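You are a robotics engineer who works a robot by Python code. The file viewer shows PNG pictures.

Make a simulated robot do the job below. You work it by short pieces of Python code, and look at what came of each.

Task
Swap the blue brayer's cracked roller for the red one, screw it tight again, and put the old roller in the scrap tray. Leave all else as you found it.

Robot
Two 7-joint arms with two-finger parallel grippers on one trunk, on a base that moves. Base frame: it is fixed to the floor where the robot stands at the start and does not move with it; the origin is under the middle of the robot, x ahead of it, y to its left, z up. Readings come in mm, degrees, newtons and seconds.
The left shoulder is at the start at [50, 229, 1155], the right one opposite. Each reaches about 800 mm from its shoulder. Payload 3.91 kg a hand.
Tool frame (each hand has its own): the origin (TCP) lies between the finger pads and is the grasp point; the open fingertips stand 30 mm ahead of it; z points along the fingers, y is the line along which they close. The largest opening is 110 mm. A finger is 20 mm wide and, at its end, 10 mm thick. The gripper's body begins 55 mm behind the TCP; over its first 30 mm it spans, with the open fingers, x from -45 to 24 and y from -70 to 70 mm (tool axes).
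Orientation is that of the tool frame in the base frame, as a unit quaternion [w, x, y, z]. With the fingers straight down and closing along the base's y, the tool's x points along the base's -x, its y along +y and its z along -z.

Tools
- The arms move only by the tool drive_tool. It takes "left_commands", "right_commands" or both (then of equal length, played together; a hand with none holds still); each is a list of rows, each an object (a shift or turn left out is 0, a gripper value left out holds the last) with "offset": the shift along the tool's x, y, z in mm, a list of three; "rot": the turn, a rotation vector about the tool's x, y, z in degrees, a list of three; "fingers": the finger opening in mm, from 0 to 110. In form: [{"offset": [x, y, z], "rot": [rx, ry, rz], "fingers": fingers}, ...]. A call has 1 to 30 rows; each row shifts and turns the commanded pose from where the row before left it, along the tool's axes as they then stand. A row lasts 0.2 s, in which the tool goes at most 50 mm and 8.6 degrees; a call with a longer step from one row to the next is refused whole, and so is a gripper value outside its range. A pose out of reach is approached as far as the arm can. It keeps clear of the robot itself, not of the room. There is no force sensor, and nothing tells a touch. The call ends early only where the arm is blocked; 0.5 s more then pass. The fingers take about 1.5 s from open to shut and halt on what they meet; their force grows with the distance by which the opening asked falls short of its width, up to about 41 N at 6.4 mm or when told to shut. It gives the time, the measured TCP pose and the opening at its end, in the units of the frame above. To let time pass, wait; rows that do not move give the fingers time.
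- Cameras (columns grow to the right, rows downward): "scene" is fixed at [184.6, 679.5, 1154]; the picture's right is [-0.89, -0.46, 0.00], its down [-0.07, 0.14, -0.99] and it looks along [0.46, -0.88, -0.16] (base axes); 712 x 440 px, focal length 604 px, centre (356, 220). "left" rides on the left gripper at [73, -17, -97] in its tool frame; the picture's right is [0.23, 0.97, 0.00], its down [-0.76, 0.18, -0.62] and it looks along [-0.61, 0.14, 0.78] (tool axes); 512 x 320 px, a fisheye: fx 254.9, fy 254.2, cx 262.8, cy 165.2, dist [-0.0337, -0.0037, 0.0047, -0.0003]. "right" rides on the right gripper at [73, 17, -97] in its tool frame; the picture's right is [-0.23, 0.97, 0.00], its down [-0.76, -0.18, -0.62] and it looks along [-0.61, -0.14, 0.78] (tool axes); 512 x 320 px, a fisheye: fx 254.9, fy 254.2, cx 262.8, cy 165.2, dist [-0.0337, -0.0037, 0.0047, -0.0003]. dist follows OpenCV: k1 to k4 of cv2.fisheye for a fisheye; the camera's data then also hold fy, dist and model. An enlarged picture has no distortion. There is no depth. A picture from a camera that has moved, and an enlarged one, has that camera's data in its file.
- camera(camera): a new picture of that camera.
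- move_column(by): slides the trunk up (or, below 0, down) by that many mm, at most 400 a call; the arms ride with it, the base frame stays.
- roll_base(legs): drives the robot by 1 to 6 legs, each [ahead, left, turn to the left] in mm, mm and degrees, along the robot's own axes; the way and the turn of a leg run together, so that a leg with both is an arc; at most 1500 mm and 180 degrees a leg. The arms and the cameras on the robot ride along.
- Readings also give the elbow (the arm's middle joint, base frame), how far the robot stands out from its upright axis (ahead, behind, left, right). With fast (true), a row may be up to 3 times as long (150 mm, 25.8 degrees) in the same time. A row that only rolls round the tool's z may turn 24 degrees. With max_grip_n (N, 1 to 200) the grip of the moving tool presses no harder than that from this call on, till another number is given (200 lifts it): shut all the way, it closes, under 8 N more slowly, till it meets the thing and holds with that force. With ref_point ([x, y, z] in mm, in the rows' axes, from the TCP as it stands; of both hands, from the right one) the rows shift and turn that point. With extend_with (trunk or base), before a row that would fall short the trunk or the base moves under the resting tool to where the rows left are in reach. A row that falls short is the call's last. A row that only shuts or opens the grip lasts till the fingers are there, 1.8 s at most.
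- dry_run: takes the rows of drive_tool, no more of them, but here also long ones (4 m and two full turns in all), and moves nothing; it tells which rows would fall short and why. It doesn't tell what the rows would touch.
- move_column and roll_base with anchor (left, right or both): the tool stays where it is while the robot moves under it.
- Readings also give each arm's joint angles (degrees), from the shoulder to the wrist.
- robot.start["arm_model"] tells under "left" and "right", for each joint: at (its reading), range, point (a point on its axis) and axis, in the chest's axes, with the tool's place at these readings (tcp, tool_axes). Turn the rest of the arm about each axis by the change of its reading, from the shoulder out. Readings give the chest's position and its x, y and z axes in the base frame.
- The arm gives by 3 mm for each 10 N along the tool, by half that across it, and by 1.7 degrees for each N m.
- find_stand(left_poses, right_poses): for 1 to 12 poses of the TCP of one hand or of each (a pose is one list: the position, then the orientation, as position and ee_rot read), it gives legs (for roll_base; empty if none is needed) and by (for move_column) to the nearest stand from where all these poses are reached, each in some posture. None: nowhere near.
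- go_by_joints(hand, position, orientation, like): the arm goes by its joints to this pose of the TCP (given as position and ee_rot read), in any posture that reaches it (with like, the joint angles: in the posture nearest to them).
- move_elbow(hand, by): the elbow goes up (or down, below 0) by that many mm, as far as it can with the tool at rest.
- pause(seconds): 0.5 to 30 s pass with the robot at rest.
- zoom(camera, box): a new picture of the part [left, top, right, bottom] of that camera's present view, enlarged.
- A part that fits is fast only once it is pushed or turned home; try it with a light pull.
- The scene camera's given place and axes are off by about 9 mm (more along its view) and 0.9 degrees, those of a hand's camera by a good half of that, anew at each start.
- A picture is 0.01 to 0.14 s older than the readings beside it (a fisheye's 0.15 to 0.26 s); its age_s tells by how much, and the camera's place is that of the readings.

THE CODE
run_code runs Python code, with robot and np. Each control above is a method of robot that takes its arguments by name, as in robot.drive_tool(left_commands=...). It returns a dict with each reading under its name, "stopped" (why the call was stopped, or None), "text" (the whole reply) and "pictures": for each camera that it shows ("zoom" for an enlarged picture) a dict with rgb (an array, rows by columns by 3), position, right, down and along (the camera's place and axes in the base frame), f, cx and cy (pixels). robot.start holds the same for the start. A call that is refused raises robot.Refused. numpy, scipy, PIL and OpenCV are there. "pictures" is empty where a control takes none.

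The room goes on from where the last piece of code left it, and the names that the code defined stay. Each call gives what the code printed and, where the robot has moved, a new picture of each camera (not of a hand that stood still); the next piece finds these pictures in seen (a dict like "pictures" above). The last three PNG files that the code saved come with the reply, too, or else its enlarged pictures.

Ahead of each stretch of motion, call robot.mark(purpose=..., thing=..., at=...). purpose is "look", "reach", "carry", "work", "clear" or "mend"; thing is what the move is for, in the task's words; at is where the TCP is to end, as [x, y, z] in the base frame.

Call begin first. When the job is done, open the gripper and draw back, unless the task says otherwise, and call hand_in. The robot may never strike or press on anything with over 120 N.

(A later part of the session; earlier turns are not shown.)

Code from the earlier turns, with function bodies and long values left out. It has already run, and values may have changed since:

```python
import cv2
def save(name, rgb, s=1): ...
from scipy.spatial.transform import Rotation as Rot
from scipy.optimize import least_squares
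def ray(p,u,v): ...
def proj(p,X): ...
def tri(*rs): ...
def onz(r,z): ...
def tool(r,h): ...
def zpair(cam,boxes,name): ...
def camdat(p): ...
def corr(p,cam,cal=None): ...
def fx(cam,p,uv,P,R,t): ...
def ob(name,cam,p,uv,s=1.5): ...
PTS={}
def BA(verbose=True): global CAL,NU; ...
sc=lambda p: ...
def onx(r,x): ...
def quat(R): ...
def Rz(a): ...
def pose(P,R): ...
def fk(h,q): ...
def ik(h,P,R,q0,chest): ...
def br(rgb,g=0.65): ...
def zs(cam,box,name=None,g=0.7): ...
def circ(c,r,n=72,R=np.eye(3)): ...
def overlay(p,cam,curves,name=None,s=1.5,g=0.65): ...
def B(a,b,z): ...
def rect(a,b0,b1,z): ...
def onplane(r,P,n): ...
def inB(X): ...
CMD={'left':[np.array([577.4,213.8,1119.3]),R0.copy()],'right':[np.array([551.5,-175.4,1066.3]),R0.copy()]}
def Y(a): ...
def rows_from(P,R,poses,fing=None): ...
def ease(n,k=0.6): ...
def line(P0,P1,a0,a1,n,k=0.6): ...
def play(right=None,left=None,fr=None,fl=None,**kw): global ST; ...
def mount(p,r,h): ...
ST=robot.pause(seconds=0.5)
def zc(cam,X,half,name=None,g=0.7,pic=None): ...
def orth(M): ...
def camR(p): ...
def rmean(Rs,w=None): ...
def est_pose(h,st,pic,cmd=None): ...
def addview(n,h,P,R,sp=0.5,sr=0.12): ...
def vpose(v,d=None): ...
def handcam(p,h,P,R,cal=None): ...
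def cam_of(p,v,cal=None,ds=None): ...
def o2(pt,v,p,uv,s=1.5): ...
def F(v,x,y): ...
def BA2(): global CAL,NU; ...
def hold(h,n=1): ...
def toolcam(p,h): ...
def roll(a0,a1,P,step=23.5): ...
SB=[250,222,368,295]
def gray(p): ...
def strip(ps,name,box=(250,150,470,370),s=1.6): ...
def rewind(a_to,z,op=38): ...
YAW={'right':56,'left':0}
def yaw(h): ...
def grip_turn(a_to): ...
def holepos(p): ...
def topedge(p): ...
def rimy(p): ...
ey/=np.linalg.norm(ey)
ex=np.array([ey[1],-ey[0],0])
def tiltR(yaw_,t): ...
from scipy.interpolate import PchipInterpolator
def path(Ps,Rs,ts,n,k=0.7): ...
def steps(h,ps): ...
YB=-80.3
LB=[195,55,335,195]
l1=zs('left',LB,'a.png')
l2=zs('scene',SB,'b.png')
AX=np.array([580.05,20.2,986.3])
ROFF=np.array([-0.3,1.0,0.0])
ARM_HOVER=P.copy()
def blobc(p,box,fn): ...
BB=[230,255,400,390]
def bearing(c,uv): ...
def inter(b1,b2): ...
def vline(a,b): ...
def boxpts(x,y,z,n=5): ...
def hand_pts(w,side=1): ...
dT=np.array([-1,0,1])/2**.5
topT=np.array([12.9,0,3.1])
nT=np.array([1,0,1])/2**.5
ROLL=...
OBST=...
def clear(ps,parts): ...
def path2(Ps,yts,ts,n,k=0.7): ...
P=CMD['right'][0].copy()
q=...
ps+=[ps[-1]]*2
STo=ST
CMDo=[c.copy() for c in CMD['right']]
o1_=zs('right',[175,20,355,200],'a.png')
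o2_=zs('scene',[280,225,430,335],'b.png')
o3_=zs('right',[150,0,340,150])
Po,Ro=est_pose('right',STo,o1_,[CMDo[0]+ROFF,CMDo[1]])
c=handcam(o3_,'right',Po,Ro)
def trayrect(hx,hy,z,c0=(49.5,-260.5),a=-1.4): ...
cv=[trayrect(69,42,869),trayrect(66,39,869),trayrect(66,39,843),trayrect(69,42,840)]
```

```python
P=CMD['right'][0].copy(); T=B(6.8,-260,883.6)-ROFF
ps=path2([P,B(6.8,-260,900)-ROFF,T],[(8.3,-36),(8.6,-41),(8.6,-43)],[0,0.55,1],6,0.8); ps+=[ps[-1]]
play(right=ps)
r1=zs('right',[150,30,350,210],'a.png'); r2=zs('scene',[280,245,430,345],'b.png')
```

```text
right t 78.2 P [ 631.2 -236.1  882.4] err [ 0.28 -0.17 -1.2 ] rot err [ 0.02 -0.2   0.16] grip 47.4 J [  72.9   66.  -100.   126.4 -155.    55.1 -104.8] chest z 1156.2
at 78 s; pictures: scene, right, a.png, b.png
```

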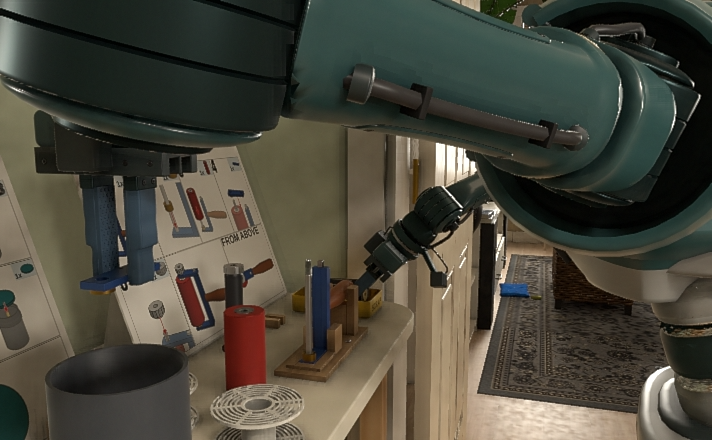

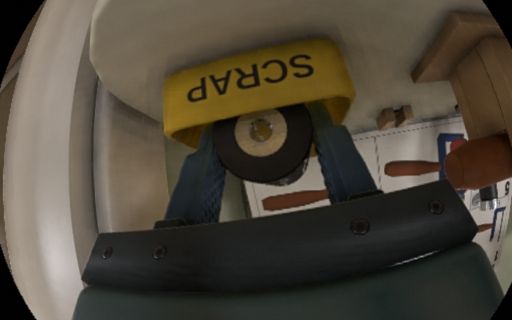

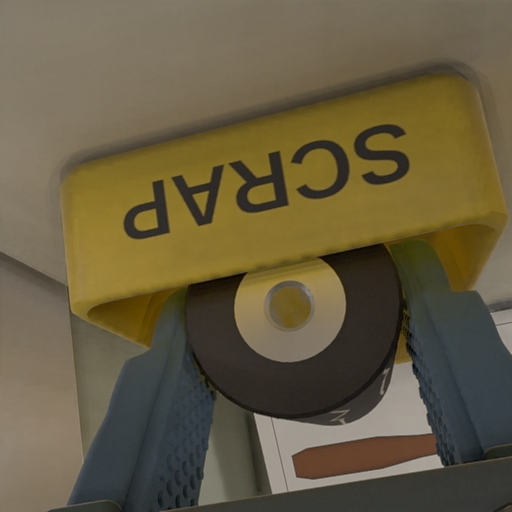

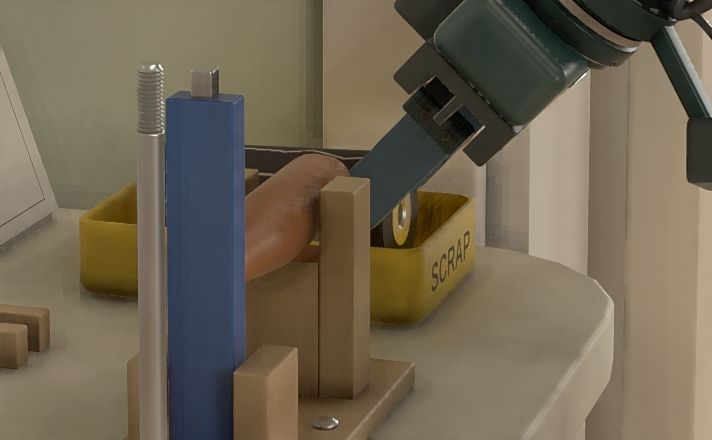

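```python
robot.mark(purpose='clear',thing='cracked roller in the scrap tray',at=[625,-236,935])
P=CMD['right'][0].copy(); R_=CMD['right'][1]
RED=np.array([613.9,110.9,940.1]); HOV=RED+[0,0,44]-ROFF
ps=path2([P,P+[-6,0,30],B(8,-225,975),B(30,-120,1038),B(46,10,1040),HOV],[(8.6,-43),(8.6,-42),(-4,-31),(-38,-13),(-70,-2),(YB,0)],[0,0.13,0.3,0.58,0.83,1],19,0.45); ps+=[ps[-1]]*2
OBST['tray']=((-20,119),(-303,-218),(840,869))
print(steps('right',ps),clear(ps[3:],hand_pts(66)))
print(robot.dry_run(right_commands=rows_from(*CMD['right'],ps))['text'])
play(right=hold('right'),fr=52.5)
robot.mark(purpose='reach',thing='red roller',at=[614,110,928])
play(right=ps,fr=[None]*5+[66]); YAW['right']=YB; STs=ST; CMDs=[c.copy() for c in CMD['right']]
s1=zs('right',[195,25,335,165],'a.png'); s2_=zs('scene',[185,262,303,335],'b.png'); s3_=zs('scene',[280,245,430,345],'c.png')
```

```text
(np.float64(33.70696309592113), np.float64(9.393111414521606)) {('fing', 'handle'): (24.1, 2), ('fing', 'casing'): (35.3, 0), ('fing', 'tray'): (27.4, 0), ('body', 'handle'): (36.7, 0), ('body', 'casing'): (17.7, 0), ('fing', 'column'): (32.7, 9), ('fing', 'axle'): (21.6, 12), ('fing', 'red'): (15.2, 15)}
every row is in reach
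right t 78.8 P [ 631.5 -236.   882.6] err [ 0.58 -0.07 -1.  ] rot err [ 0.02 -0.2   0.16] grip 52.3 J [  72.9   65.9 -100.   126.4 -155.    55.  -104.8] chest z 1156.2
Traceback (most recent call last):
  File "code44", line 10, in <module>
    play(right=ps,fr=[None]*5+[66]); YAW['right']=YB; STs=ST; CMDs=[c.copy() for c in CMD['right']]
    ~~~~^^^^^^^^^^^^^^^^^^^^^^^^^^^
  File "code15", line 11, in play
    ST=robot.drive_tool(**args,**kw)
Refused: row 9 steps farther than a row can; nothing moved
at 79 s; pictures: scene, right
```

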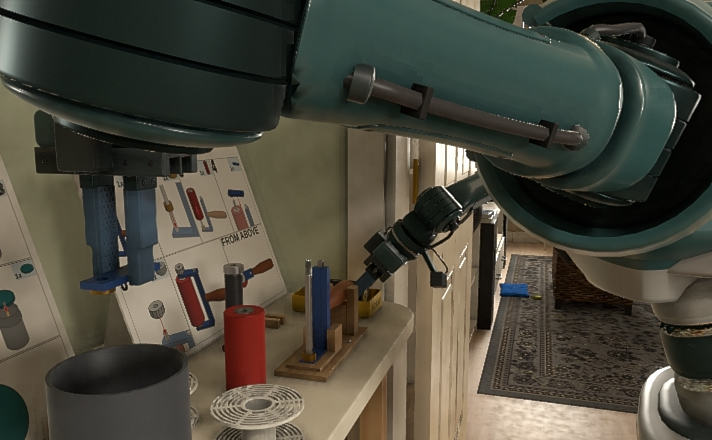

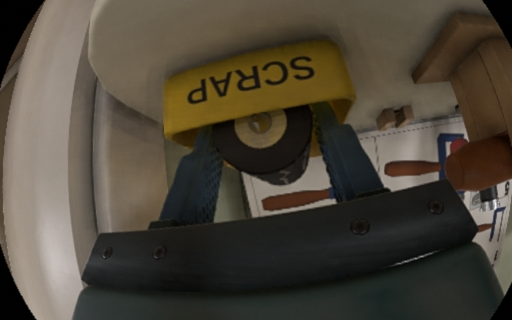

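```python
ps=path2([P,P+[-6,0,30],B(8,-225,975),B(30,-120,1038),B(46,10,1040),HOV],[(8.6,-43),(8.6,-42),(-4,-31),(-38,-13),(-70,-2),(YB,0)],[0,0.13,0.3,0.58,0.83,1],21,0.45); ps+=[ps[-1]]*2
print(steps('right',ps))
play(right=ps,fr=[None]*5+[66]); YAW['right']=YB; STs=ST; CMDs=[c.copy() for c in CMD['right']]
s1=zs('right',[195,25,335,165],'a.png'); s2_=zs('scene',[185,262,303,335],'b.png'); s3_=zs('scene',[280,245,430,345],'c.png')
```

```text
(np.float64(30.43984359670594), np.float64(8.503820461633223))
right t 84.2 P [613.  111.1 983.3] err [-1.2  1.2 -0.8] rot err [-0.26  0.22 -0.13] grip 66.2 J [ 91.2  -5.9 -88.2  71.7 -89.4  92.2 -22. ] chest z 1156.2
at 84 s; pictures: scene, right, a.png, b.png, c.png
```

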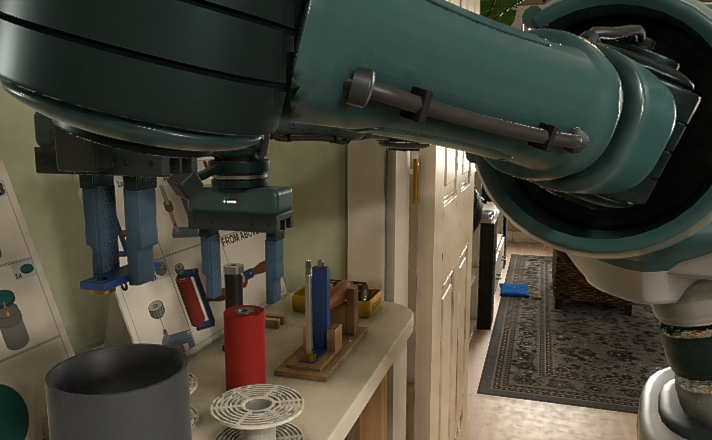

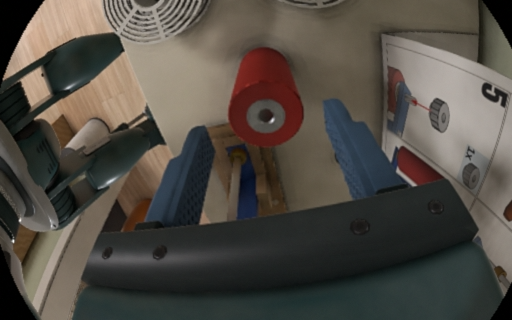

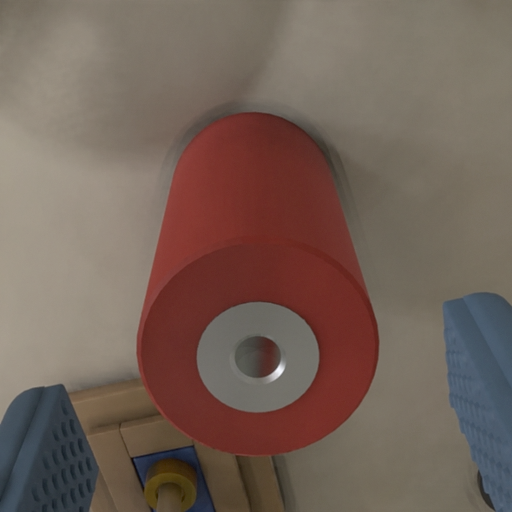

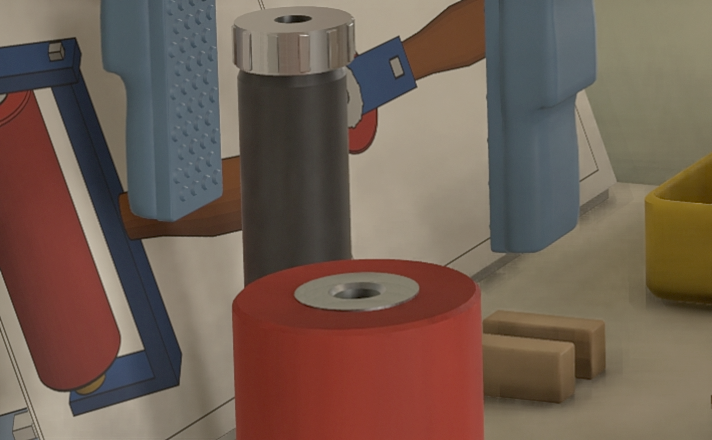

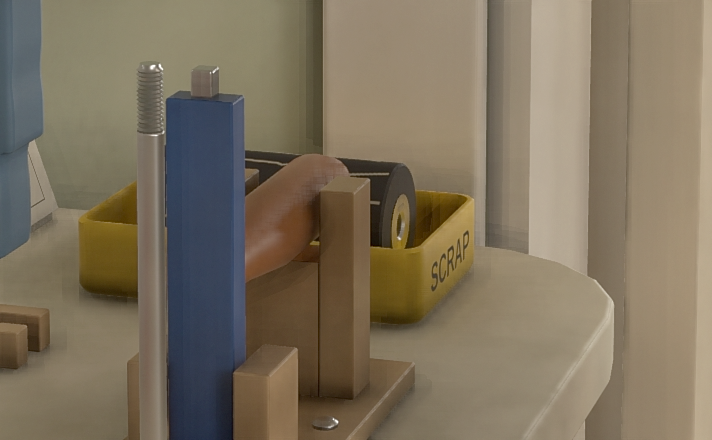

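```python
addview('R6','right',*est_pose('right',STs,s1,[CMDs[0]+ROFF,CMDs[1]]))
rc=blobc(s1,(185,290,335,425),lambda a:(a[...,0]<a[...,1]*1.5)); print(rc)
o2('red','R6',s1,rc[0],1)
for uv,x,y in [((63,384),1,-33.1),((99,468),-1,-33.1),((443,302),1,33.1)]: o2(F('R6',x,y),'R6',s1,uv,1.5)
for uv,x,y in [((173,221),1,33.1),((222,195),-1,33.1),((491,251),1,-33.1)]: o2(F('R6',x,y),'scene',s2_,uv,1.5)
BA2()
P,R=vpose('R6'); print('red in tool',R.T@(PTS['red']-P),PTS['red']-P, np.degrees(Rot.from_matrix(R@CMDs[1].T).as_rotvec()))
c=cam_of(s1,'R6'); r_=PTS['red']
overlay(dict(c,rgb=s1['rgb']),None,[circ(r_,12),circ(r_-[0,0,0.3],23),circ(r_-[0,0,1.3],24),circ(r_-[0,0,98.7],24)],'a.png',2);
```

```text
(array([257.96, 357.09]), (109.64283752441406, 121.77577209472656))
L0 [ 404.58  213.74 1118.37] [-0.12 -0.12  0.02  0.04 -0.07 -0.01]
R0 [ 378.22 -174.21 1065.89] [-0.2  -0.12  0.48  0.04  0.01 -0.09]
L1 [ 578.45  214.47 1119.24] [ 0.21  0.27 -0.49  0.07  0.02 -0.  ]
R1 [ 551.66 -174.16 1065.63] [-0.46  1.03 -0.19  0.01 -0.01  0.06]
R2 [ 581.81   20.7  1035.02] [-0.15  0.31  0.33  0.02 -0.06  0.03]
R3 [ 580.25   20.04 1034.94] [-0.05 -0.06 -0.15 -0.    0.03  0.  ]
L2 [ 584.11   -3.71 1021.52] [ 0.4  -0.11 -0.22 -0.    0.   -0.02]
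R4 [ 544.65 -188.24 1005.04] [ 0.11 -0.02  0.   -0.   -0.02 -0.01]
R5 [584.03  -0.65 996.65] [ 0.08 -0.28  0.07  0.01  0.    0.01]
R6 [613.93 111.12 983.65] [-0.1  -0.07 -0.01  0.    0.01  0.01]
nut [580.02  19.85 986.63] sd [0.26 0.3  0.41]
oldtop [580.22  20.27 961.56] sd [0.3  0.36 0.43]
pc [ 572.68 -141.98  847.09] sd [0.61 0.85 0.91]
peg [587.97 -25.19 975.38] sd [0.29 0.31 0.63]
post [711.65   5.25 951.81] sd [0.55 0.46 0.58]
red [613.97 110.71 939.68] sd [0.31 0.35 0.46]
reel1 [527.26 204.32 882.  ] sd [0.91 0.92 0.96]
screw [571.48 -72.43 849.05] sd [0.49 0.51 0.7 ]
stud [579.86  20.8  986.23] sd [0.29 0.35 0.42]
{'scene': array([ 5.74, -3.5 , 13.38,  0.41,  0.64,  0.04]), 'left': array([-0.5 , -0.94,  2.15, -0.46, -0.17,  0.  ]), 'right': array([-3.01,  1.63,  0.95,  0.12,  0.34,  0.19])} [-0.25  0.98 -0.07] cost 26.601818096435796 sd right [0.36 0.42 0.45 0.15 0.13 0.08] sd left [0.36 0.47 0.45 0.17 0.12 0.09]
('peg', 'L2', array([ 3.55, -3.77]), 2.5)
red in tool [-0.32  0.06 43.97] [  0.04  -0.41 -43.97] [-0.13  0.09 -0.1 ]
at 84 s; pictures: a.png
```

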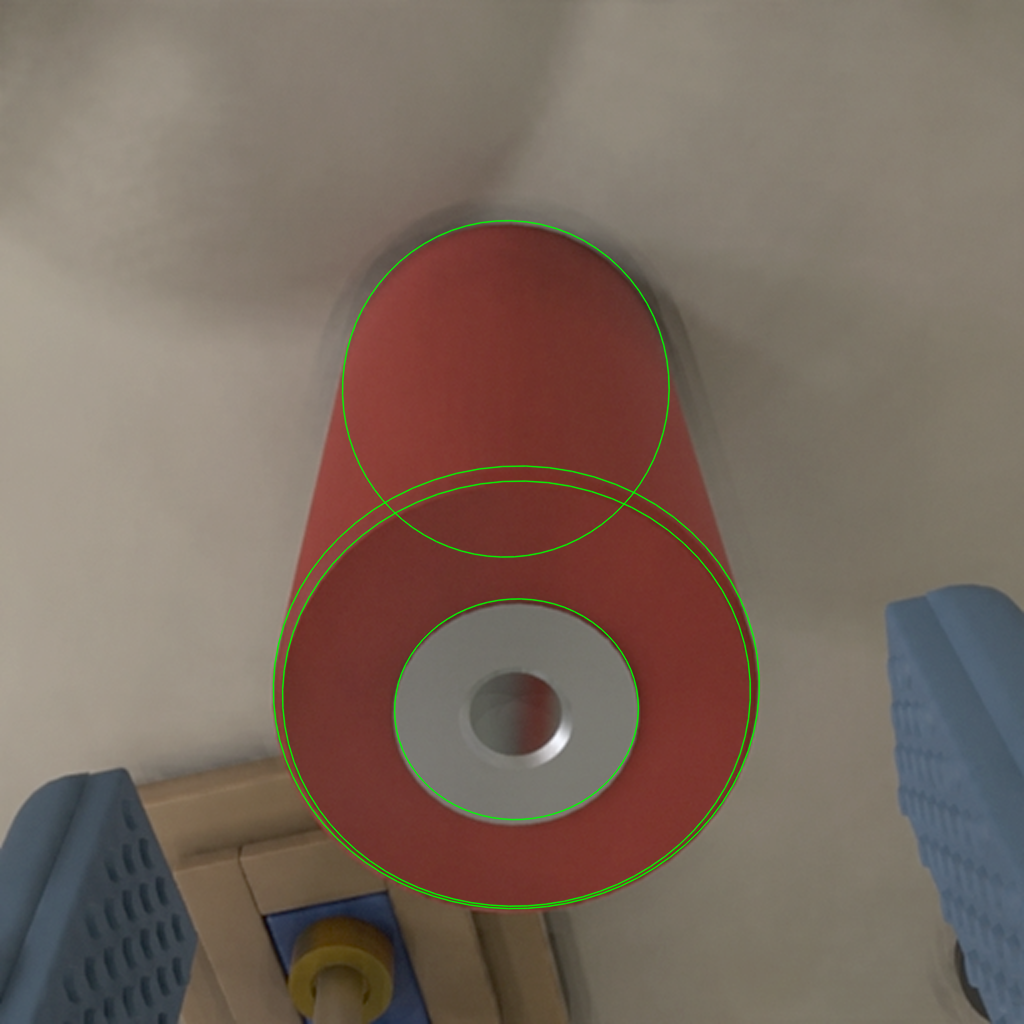

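```python
P=CMD['right'][0].copy(); G_RED=P+[0,-0.5,-52]
ps=line(P,G_RED,YB,YB,4,0.8); ps+=[ps[-1]]*2
play(right=ps,fr=[None,None,58,None,None,0]); STt=ST
RB=[175,40,355,220]
t1=zs('right',RB,'a.png'); t2=zs('scene',[170,270,330,400],'b.png')
rc=blobc(t1,(150,250,370,480),lambda a:(a[...,0]<a[...,1]*1.5)); print(rc, onz(ray(toolcam(t1,'right'),*rc[0]),-8.0))
UP=np.array([580.1,20.4,1089.])-ROFF
ps=path([G_RED,G_RED+[0,-2,70],G_RED+[-10,-28,142],UP],[Y(YB)]*4,[0,0.3,0.65,1],11,0.8)
RROLL=np.array([[24*np.cos(t),24*np.sin(t),z] for z in np.linspace(-8,92,6) for t in np.linspace(0,2*np.pi,24,endpoint=False)])
OBST.pop('red'); print(steps('right',ps),clear(ps,dict(hand_pts(48),roll=RROLL)))
print(robot.dry_run(right_commands=rows_from(*CMD['right'],ps))['text'])
```

```text
right t 86.3 P [614.1 109.8 932.4] err [-0.1  0.4  0.3] rot err [-0.16 -0.01 -0.04] grip 46.3 J [ 86.6  -5.7 -91.9  71.7 -92.8  87.6 -22.2] chest z 1156.2
(array([259.78, 359.06]), (102.95783996582031, 131.38735961914062)) [ 2.72  0.28 -8.  ]
(np.float64(30.83428419723698), np.float64(0.0)) {('body', 'axle'): (36.3, 0), ('roll', 'bench'): (9.1, 0), ('roll', 'axle'): (8.3, 8), ('roll', 'column'): (24.8, 10)}
every row is in reach
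at 86 s; pictures: scene, right, a.png, b.png
```

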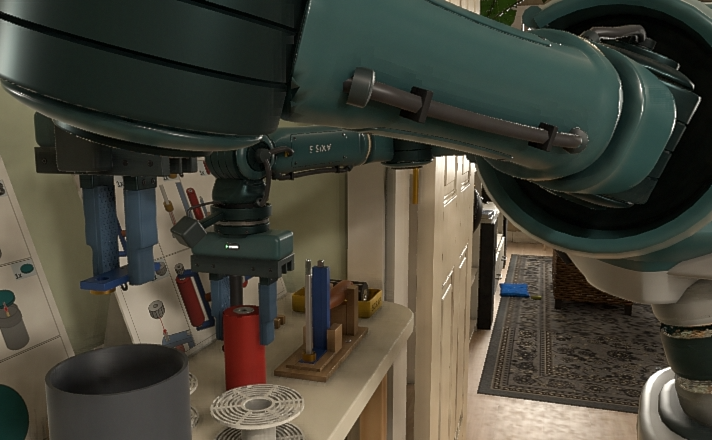

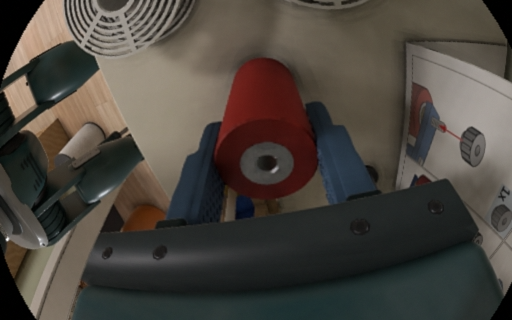

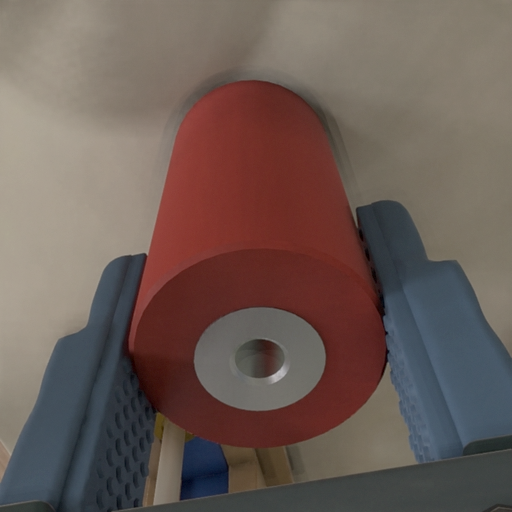

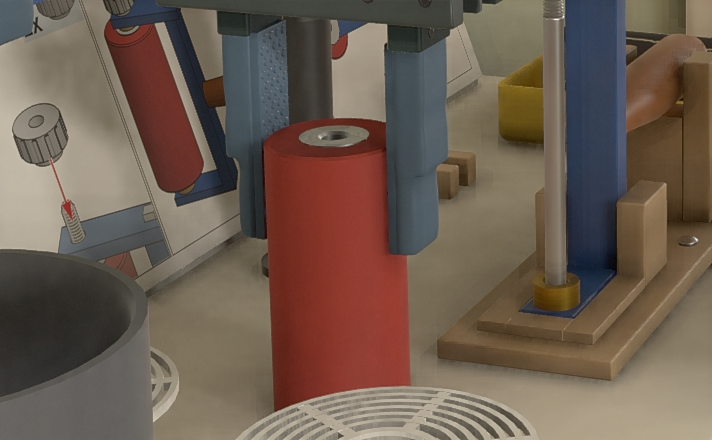

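```python
def hubfit(p,h,z0):
    a=p['rgb'].astype(float); m=(a[...,0]<a[...,1]*1.5).astype(np.uint8)
    m=cv2.morphologyEx(m,cv2.MORPH_OPEN,np.ones((3,3),np.uint8))
    tc=toolcam(p,h); u,v=proj(tc,[9,0,z0])[0]; n,l=cv2.connectedComponents(m); mm=(l==l[int(v),int(u)]).astype(np.uint8)
    c=max(cv2.findContours(mm,cv2.RETR_EXTERNAL,cv2.CHAIN_APPROX_NONE)[0],key=cv2.contourArea)[:,0]+0.5
    Q=np.array([onz(ray(tc,*x),z0)[:2] for x in c[::3]])
    s=least_squares(lambda x:np.linalg.norm(Q-x[:2],axis=1)-x[2],[0,0,12]); return s.x,s.fun.std()
print(hubfit(s1,'right',44.0),hubfit(t1,'right',-8.0))
tc=toolcam(t1,'right')
overlay(dict(tc,rgb=t1['rgb']),None,[circ((0,0,-8),12),circ((0,0,-7.7),23),circ((0,0,90.7),24)],'a.png',2)
r_=PTS['red']
overlay(t2,'scene',[circ(r_,12),circ(r_-[0,0,1.3],24),circ(r_-[0,0,98.7],24)],'b.png',2);
```

```text
(array([-0.9 , -0.08, 11.99]), np.float64(0.0635179222937681)) (array([ 1.95,  0.1 , 11.99]), np.float64(0.06763470337549962))
at 86 s; pictures: a.png, b.png
```

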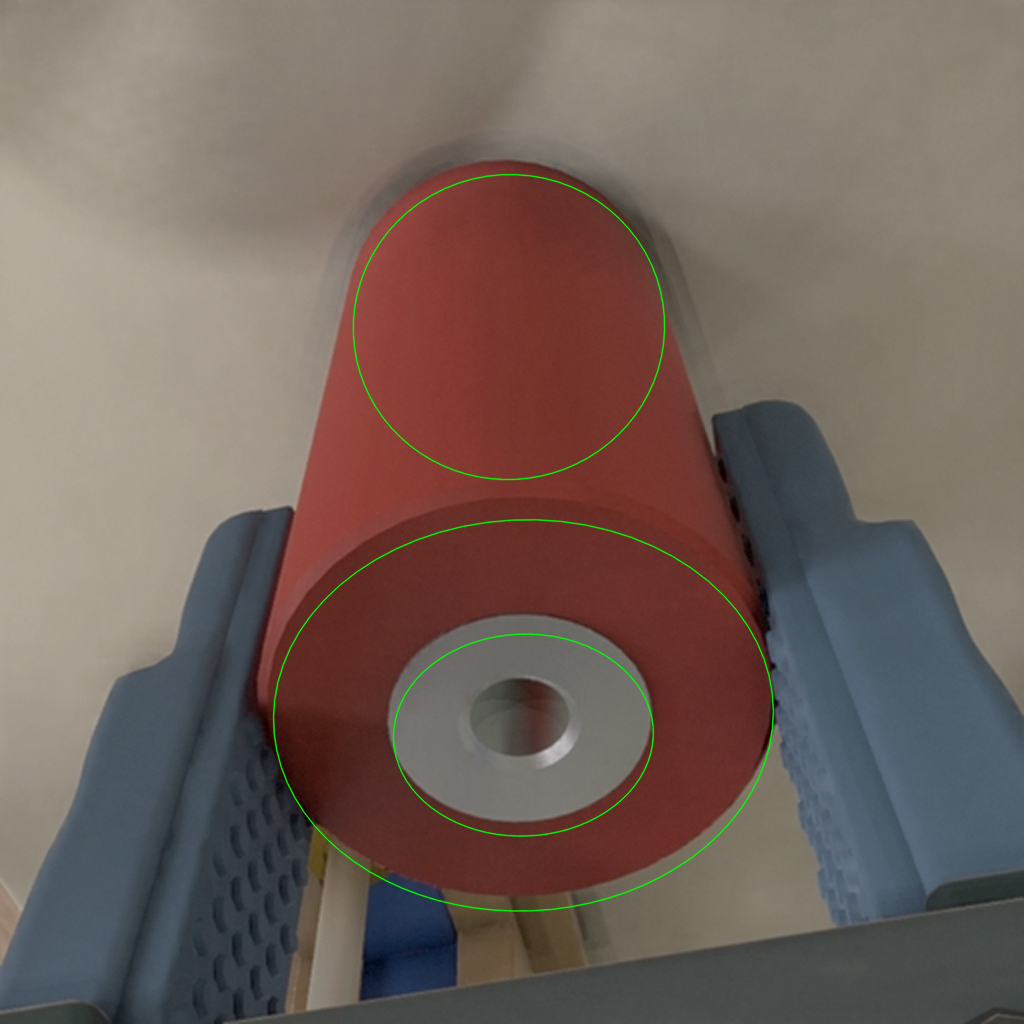

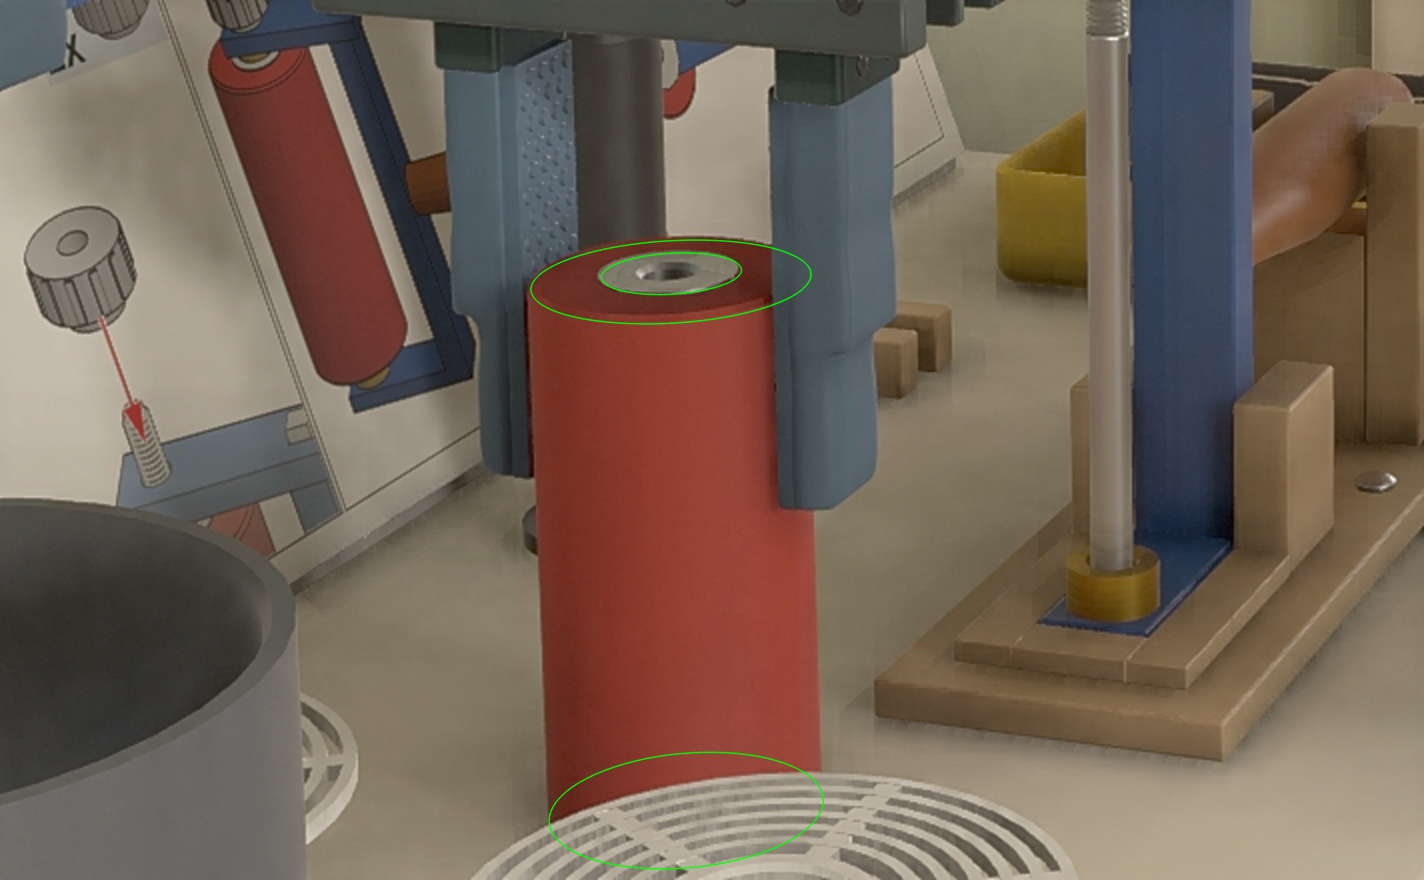

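```python
robot.mark(purpose='carry',thing='red roller, onto the axle',at=[580,19,954])
UP=np.array([580.0,20.6,1089.])-1.95*ey-ROFF
ps=path([G_RED,G_RED+[0,-1,70],G_RED+[-9,-26,146],UP],[Y(YB)]*4,[0,0.3,0.65,1],12,0.8); ps+=[ps[-1]]*2
print(steps('right',ps),clear(ps,dict(hand_pts(48),roll=RROLL+[2,0,0])))
play(right=ps); STu=ST; CMDu=[c.copy() for c in CMD['right']]
u1=zs('right',RB,'a.png'); u2=zs('scene',[250,215,368,288],'b.png'); u3=zs('right',[215,15,315,115],'c.png')
print(hubfit(u1,'right',-8.0))
```

```text
(np.float64(31.653163954758842), np.float64(0.0)) {('body', 'axle'): (36.0, 0), ('roll', 'bench'): (7.9, 0), ('roll', 'axle'): (9.1, 9), ('roll', 'column'): (24.9, 11)}
right t 89.2 P [ 579.6   19.4 1088.2] err [-1.03  1.72 -0.8 ] rot err [-0.16 -0.01 -0.04] grip 46.3 J [102.4  11.5 -82.2  92.4 -77.2  99.8 -16.9] chest z 1156.7
(array([ 1.95,  0.13, 11.95]), np.float64(0.07051350363914452))
at 89 s; pictures: scene, right, a.png, b.png, c.png
```

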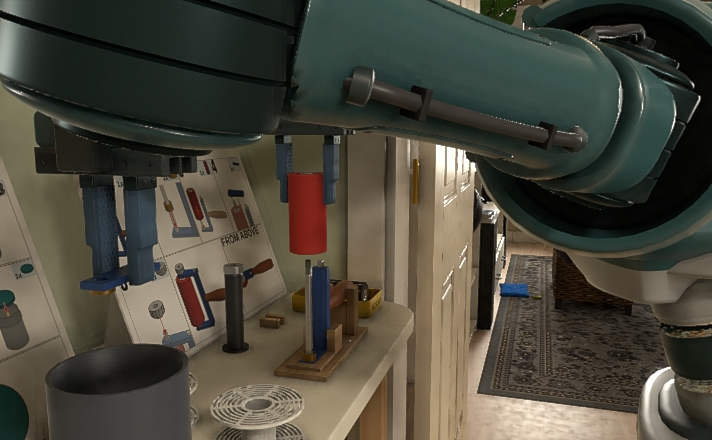

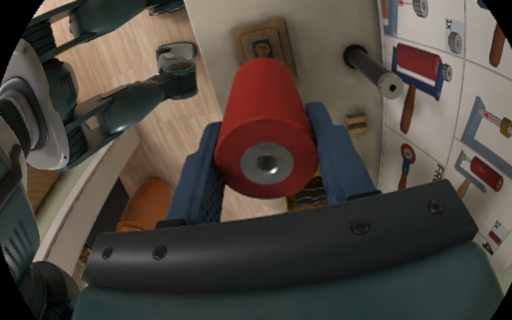

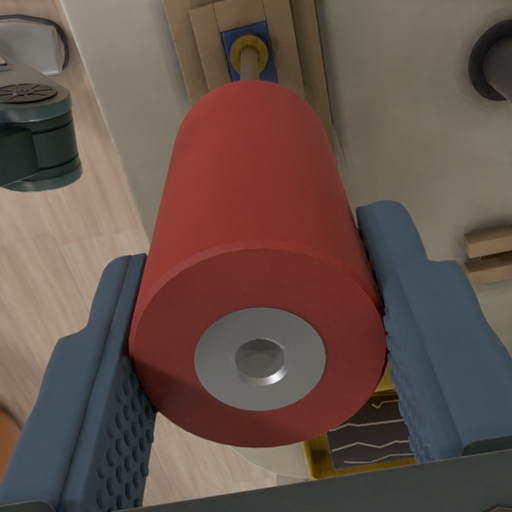

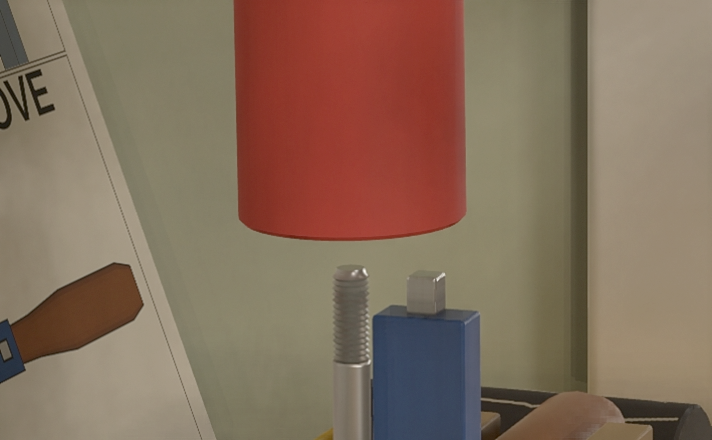

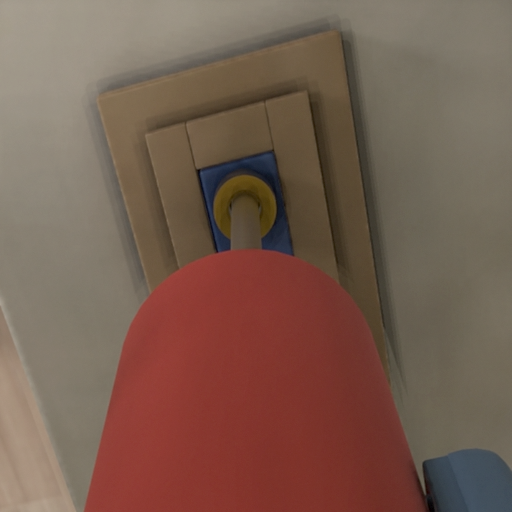

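```python
Pu,Ru=est_pose('right',STu,u1,[CMDu[0]+ROFF,CMDu[1]]); print(Pu,np.degrees(Rot.from_matrix(Ru@CMDu[1].T).as_rotvec()))
tc=toolcam(u3,'right'); zsp=Pu[2]-861.7
print('spacer in tool',onz(ray(tc,245,211),zsp)); print('stud in tool by readings',Ru.T@(PTS['stud']-Pu))
def redbottom(p,z):
    a=p['rgb'].astype(float); m=(a[...,0]>a[...,1]*1.9)&(a[...,0]>a[...,2]*1.9); tc=toolcam(p,'right')
    u0=proj(tc,[26,0,z])[0][0]; w=abs(proj(tc,[0,24,z])[0][0]-proj(tc,[0,0,z])[0][0])
    Q=[]
    for u in range(int(u0-0.8*w),int(u0+0.8*w),2):
        col=np.convolve(m[:,u],np.ones(6),'valid'); v=np.argmax(col>=6); Q.append(onz(ray(tc,u+.5,v),z)[:2])
    Q=np.array(Q); s=least_squares(lambda x:np.linalg.norm(Q-x,axis=1)-24,[0,0],loss='soft_l1',f_scale=.2); return s.x,s.fun.std()
print('bottom',redbottom(u3,90.7),redbottom(u1,90.7),redbottom(t1,90.7),'free-standing',redbottom(s1,142.7))
overlay(dict(tc,rgb=u3['rgb']),None,[circ((1.9,0.1,zsp),9),circ((1.9,0.1,zsp),4),circ((1.9,0.1,90.7),24)],'a.png',2)
Cb=Pu+Ru@np.array([1.9,0.1,90.7])
overlay(u2,'scene',[circ(Cb,24),circ(PTS['stud'],3),circ(Cb-[0,0,1.3],23)],'b.png',2); print(Cb)
```

```text
[ 580.02   19.24 1088.6 ] [-0.14  0.   -0.04]
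spacer in tool [  2.38  -0.22 226.9 ]
stud in tool by readings [  1.82   0.15 102.36]
bottom (array([ 2.11, -0.46]), np.float64(0.07463241584951613)) (array([ 2.13, -0.42]), np.float64(0.10900301227355037)) (array([ 1.95, -0.58]), np.float64(0.10033386060392278)) free-standing (array([-0.63, -0.1 ]), np.float64(0.1939088751422364))
[579.8   20.91 997.89]
at 89 s; pictures: a.png, b.png
```

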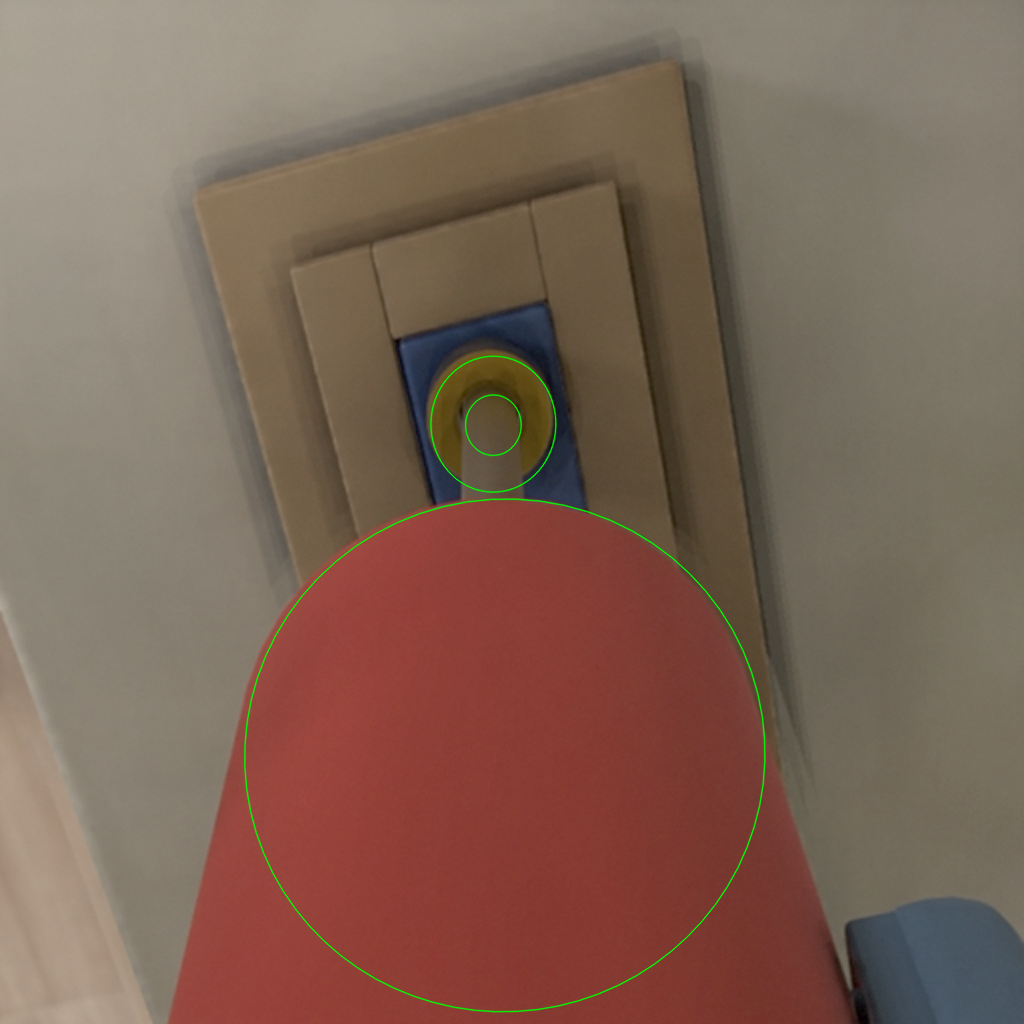

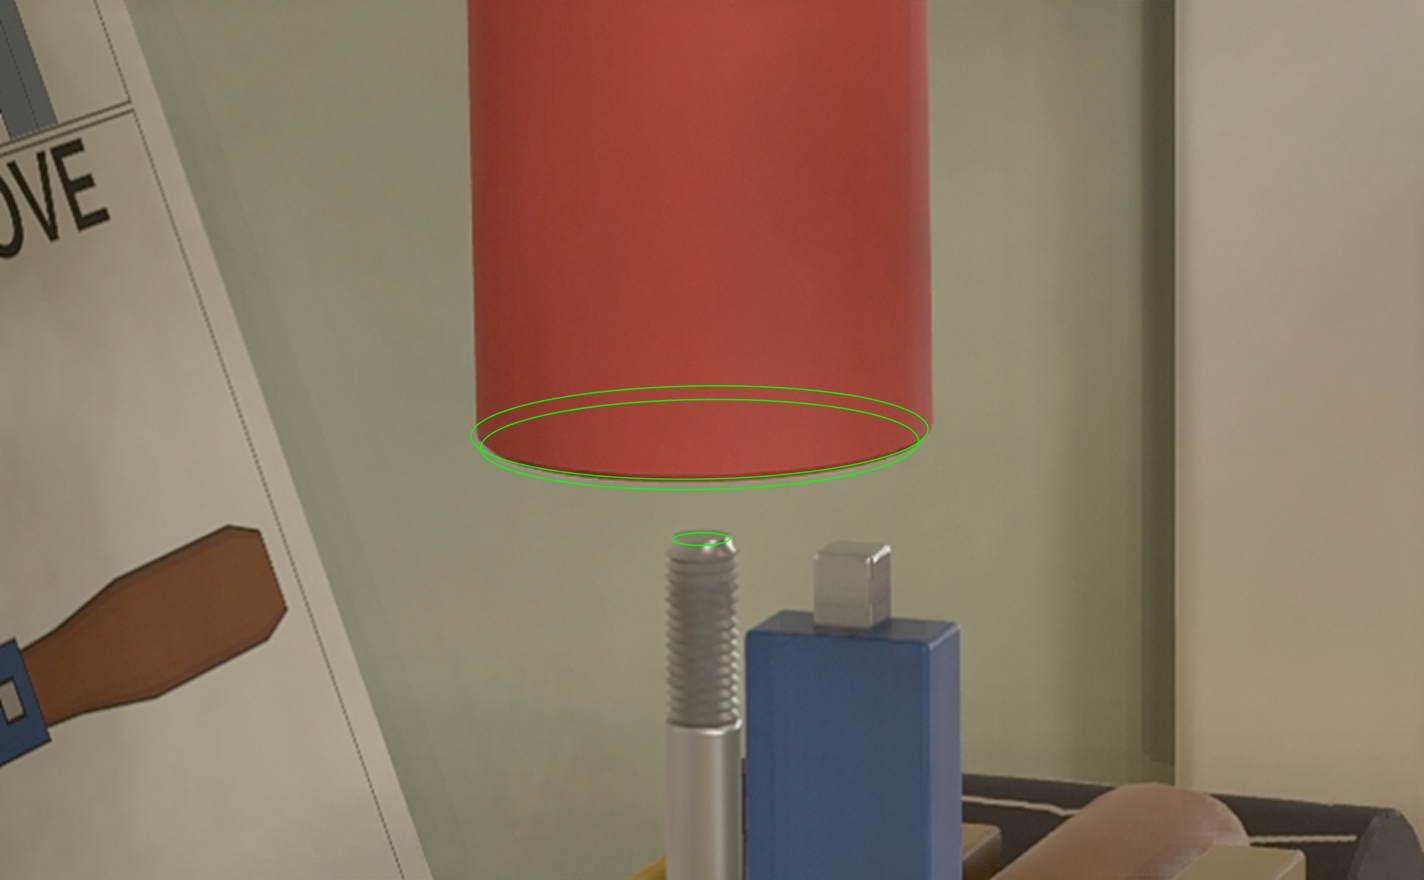

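```python
P=CMD['right'][0].copy(); INS=P.copy()
ps=[(P+[0,0.1,-dz],Y(YB)) for dz in (4,8,11,14,18,22,22)]
play(right=ps)
v1=zs('right',RB,'a.png'); v2=zs('scene',[250,215,368,288],'b.png'); print(hubfit(v1,'right',-8.0),redbottom(v1,90.7))
```

```text
right t 90.9 P [ 579.2   18.5 1067. ] err [-1.43  0.72  0.  ] rot err [-0.09  0.07 -0.04] grip 46.3 J [100.3  12.1 -83.7  94.1 -79.2  97.8 -16.4] chest z 1156.7
(array([ 1.95,  0.11, 11.94]), np.float64(0.07237801568538108)) (array([ 2.19, -0.33]), np.float64(0.1253656155925267))
at 91 s; pictures: scene, right, a.png, b.png
```

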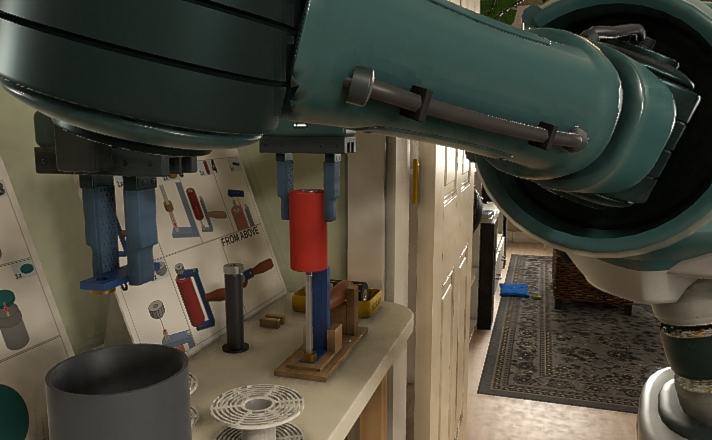

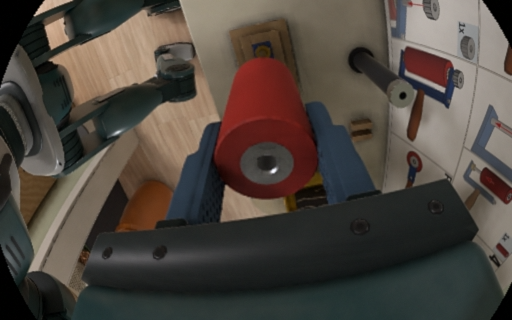

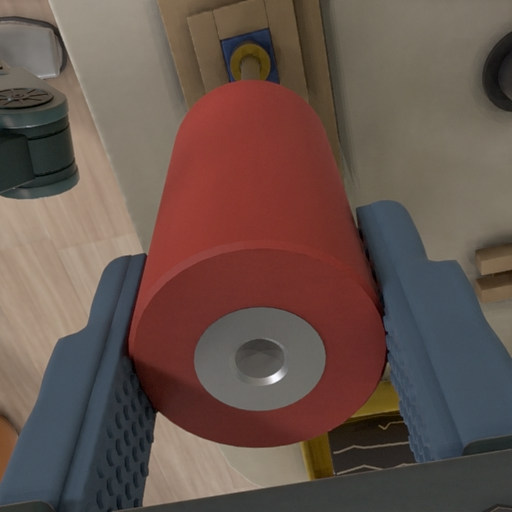

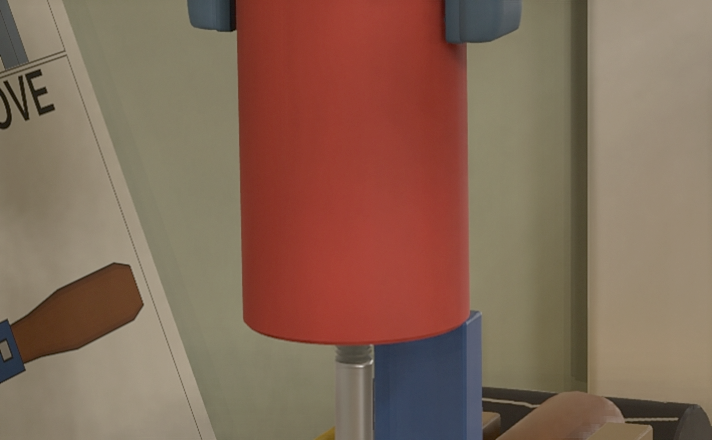

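```python
P=CMD['right'][0].copy(); T=np.array([P[0]+0.4,P[1]+0.3,953.2])
ps=[(np.array([T[0],T[1],P[2]+(T[2]-P[2])*s]),Y(YB)) for s in ease(10,0.9)]; ps+=[ps[-1]]
play(right=ps)
w1=zs('right',RB,'a.png'); w2=zs('scene',BB,'b.png'); w3=zs('scene',SB,'c.png'); print(hubfit(w1,'right',-8.0))
```

```text
right t 93.2 P [581.1  18.6 953.2] err [0.07 0.52 0.  ] rot err [ 0.    0.   -0.04] grip 46.3 J [ 90.   12.6 -92.1  96.8 -90.3  88.  -15.5] chest z 1157.6
(array([ 5.13,  0.3 , 55.  ]), np.float64(7.099446428018576))
at 93 s; pictures: scene, right, a.png, b.png, c.png
```

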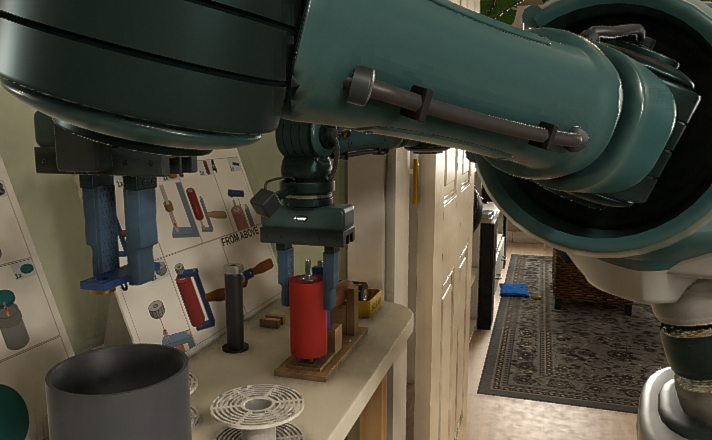

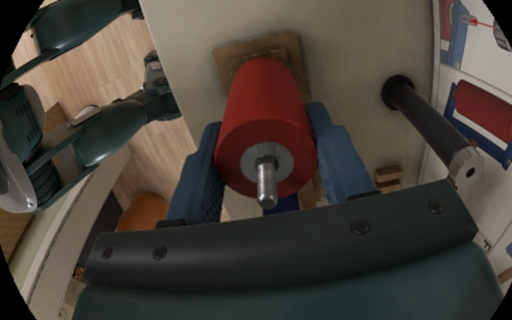

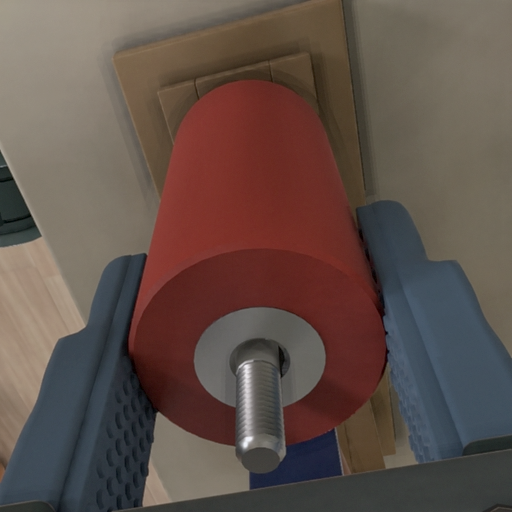

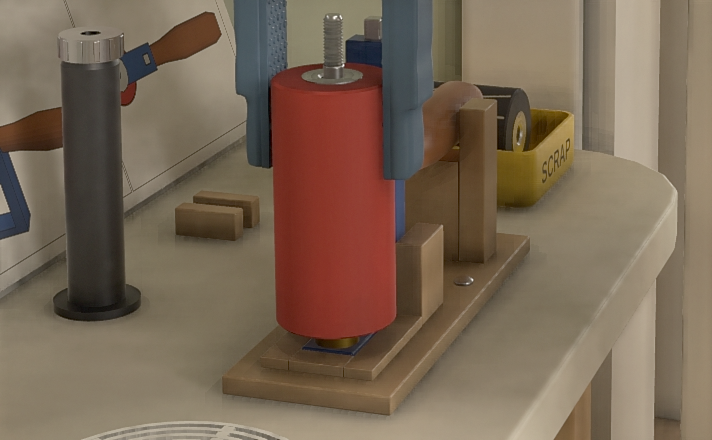

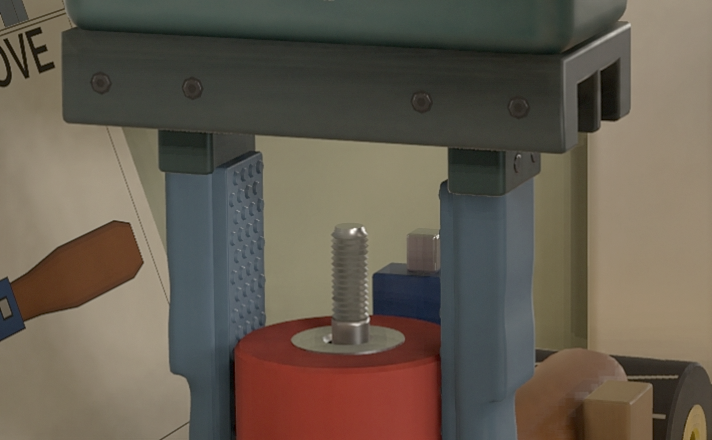

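```python
robot.mark(purpose='clear',thing='red roller on the axle',at=[555,-195,1030])
play(right=hold('right'),fr=60)
P=CMD['right'][0].copy()
pr=path2([P,P+[0,0,45],P+[-2,-25,82],[555,-195,1030]],[(YB,0),(YB,0),(-68,0),(-5,0)],[0,0.17,0.35,1],15,0.4)
P=CMD['left'][0].copy()
pl=hold('left',6)+path([P,ARM_HOVER+[-4,70,22],ARM_HOVER],[Y(99.7)]*3,[0,0.68,1],12,0.8); pl+=[pl[-1]]*2
OBST['roller']=((-24,24),(-24,24),(840,962))
print(steps('right',pr),steps('left',pl),clear(pr[3:],hand_pts(60)))
prr=pr+[pr[-1]]*(len(pl)-len(pr))
from scipy.spatial.distance import cdist
print([round(cdist(a[0]+np.vstack(list(hand_pts(60).values()))@a[1].T,b[0]+np.vstack(list(hand_pts(22,-1).values()))@b[1].T).min()) for a,b in zip(prr,pl)])
print(robot.dry_run(right_commands=rows_from(*CMD['right'],prr),left_commands=rows_from(*CMD['left'],pl))['text'])
```

```text
right t 93.8 P [580.3  18.3 952.3] err [-0.73  0.22 -0.9 ] rot err [ 0.    0.   -0.04] grip 60.3 J [ 89.9  12.7 -92.2  96.9 -90.4  87.9 -15.4] chest z 1157.5
(np.float64(23.17165156279677), np.float64(7.351105027923821)) (np.float64(44.23953873889652), np.float64(0.0)) {('fing', 'axle'): (25.2, 1), ('fing', 'column'): (28.8, 5), ('fing', 'roller'): (22.6, 0)}
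[127, 122, 118, 120, 128, 141, 142, 136, 128, 123, 106, 89, 79, 70, 63, 46, 35, 30, 30, 30]
every row is in reach
at 94 s; pictures: scene, right
```

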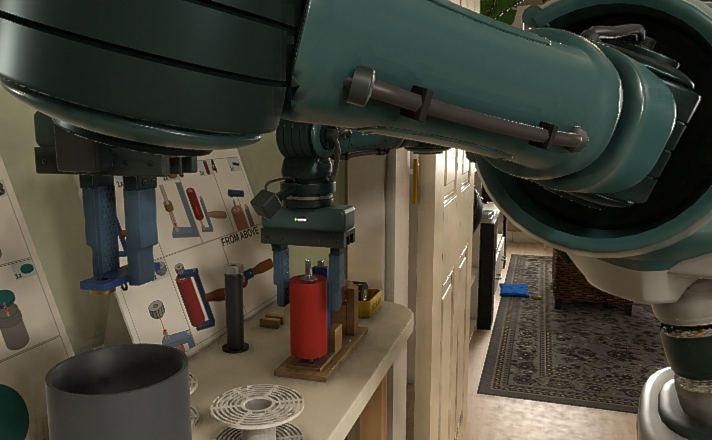

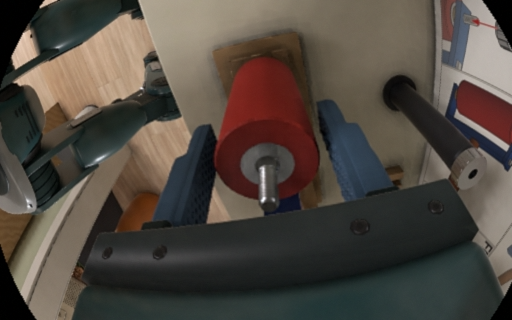

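```python
robot.mark(purpose='carry',thing='top arm, back onto axle and peg',at=[584,-3,994])
play(right=pr,left=pl,fr=[None]*8+[42]); YAW['right']=-5
x1=zs('left',LB); x2=zs('scene',SB); x3=zc('right',B(0,-20,985),43,'c.png')
save('a.png',np.hstack([br(l1['rgb']),br(x1['rgb'])])); save('b.png',np.hstack([br(l2['rgb'][:,220:540]),br(x2['rgb'][:,220:540])]),1.8)
```

```text
right t 97.9 P [ 556.1 -195.6 1029.8] err [ 1.1 -0.6 -0.2] rot err [-0.11  0.    0.19] grip 42.3 J [  92.9   52.5  -80.8  120.   -82.6   99.  -106.9] chest z 1156.9
left t 97.9 P [ 583.9   -3.5 1026.3] err [ 0.72 -0.28 -0.5 ] rot err [-0.18  0.15  0.03] grip 21.1 J [104.6  14.9 -96.   97.3 -76.2  86.1   0.9] chest z 1156.9
at 98 s; pictures: scene, right, left, c.png, a.png, b.png
```

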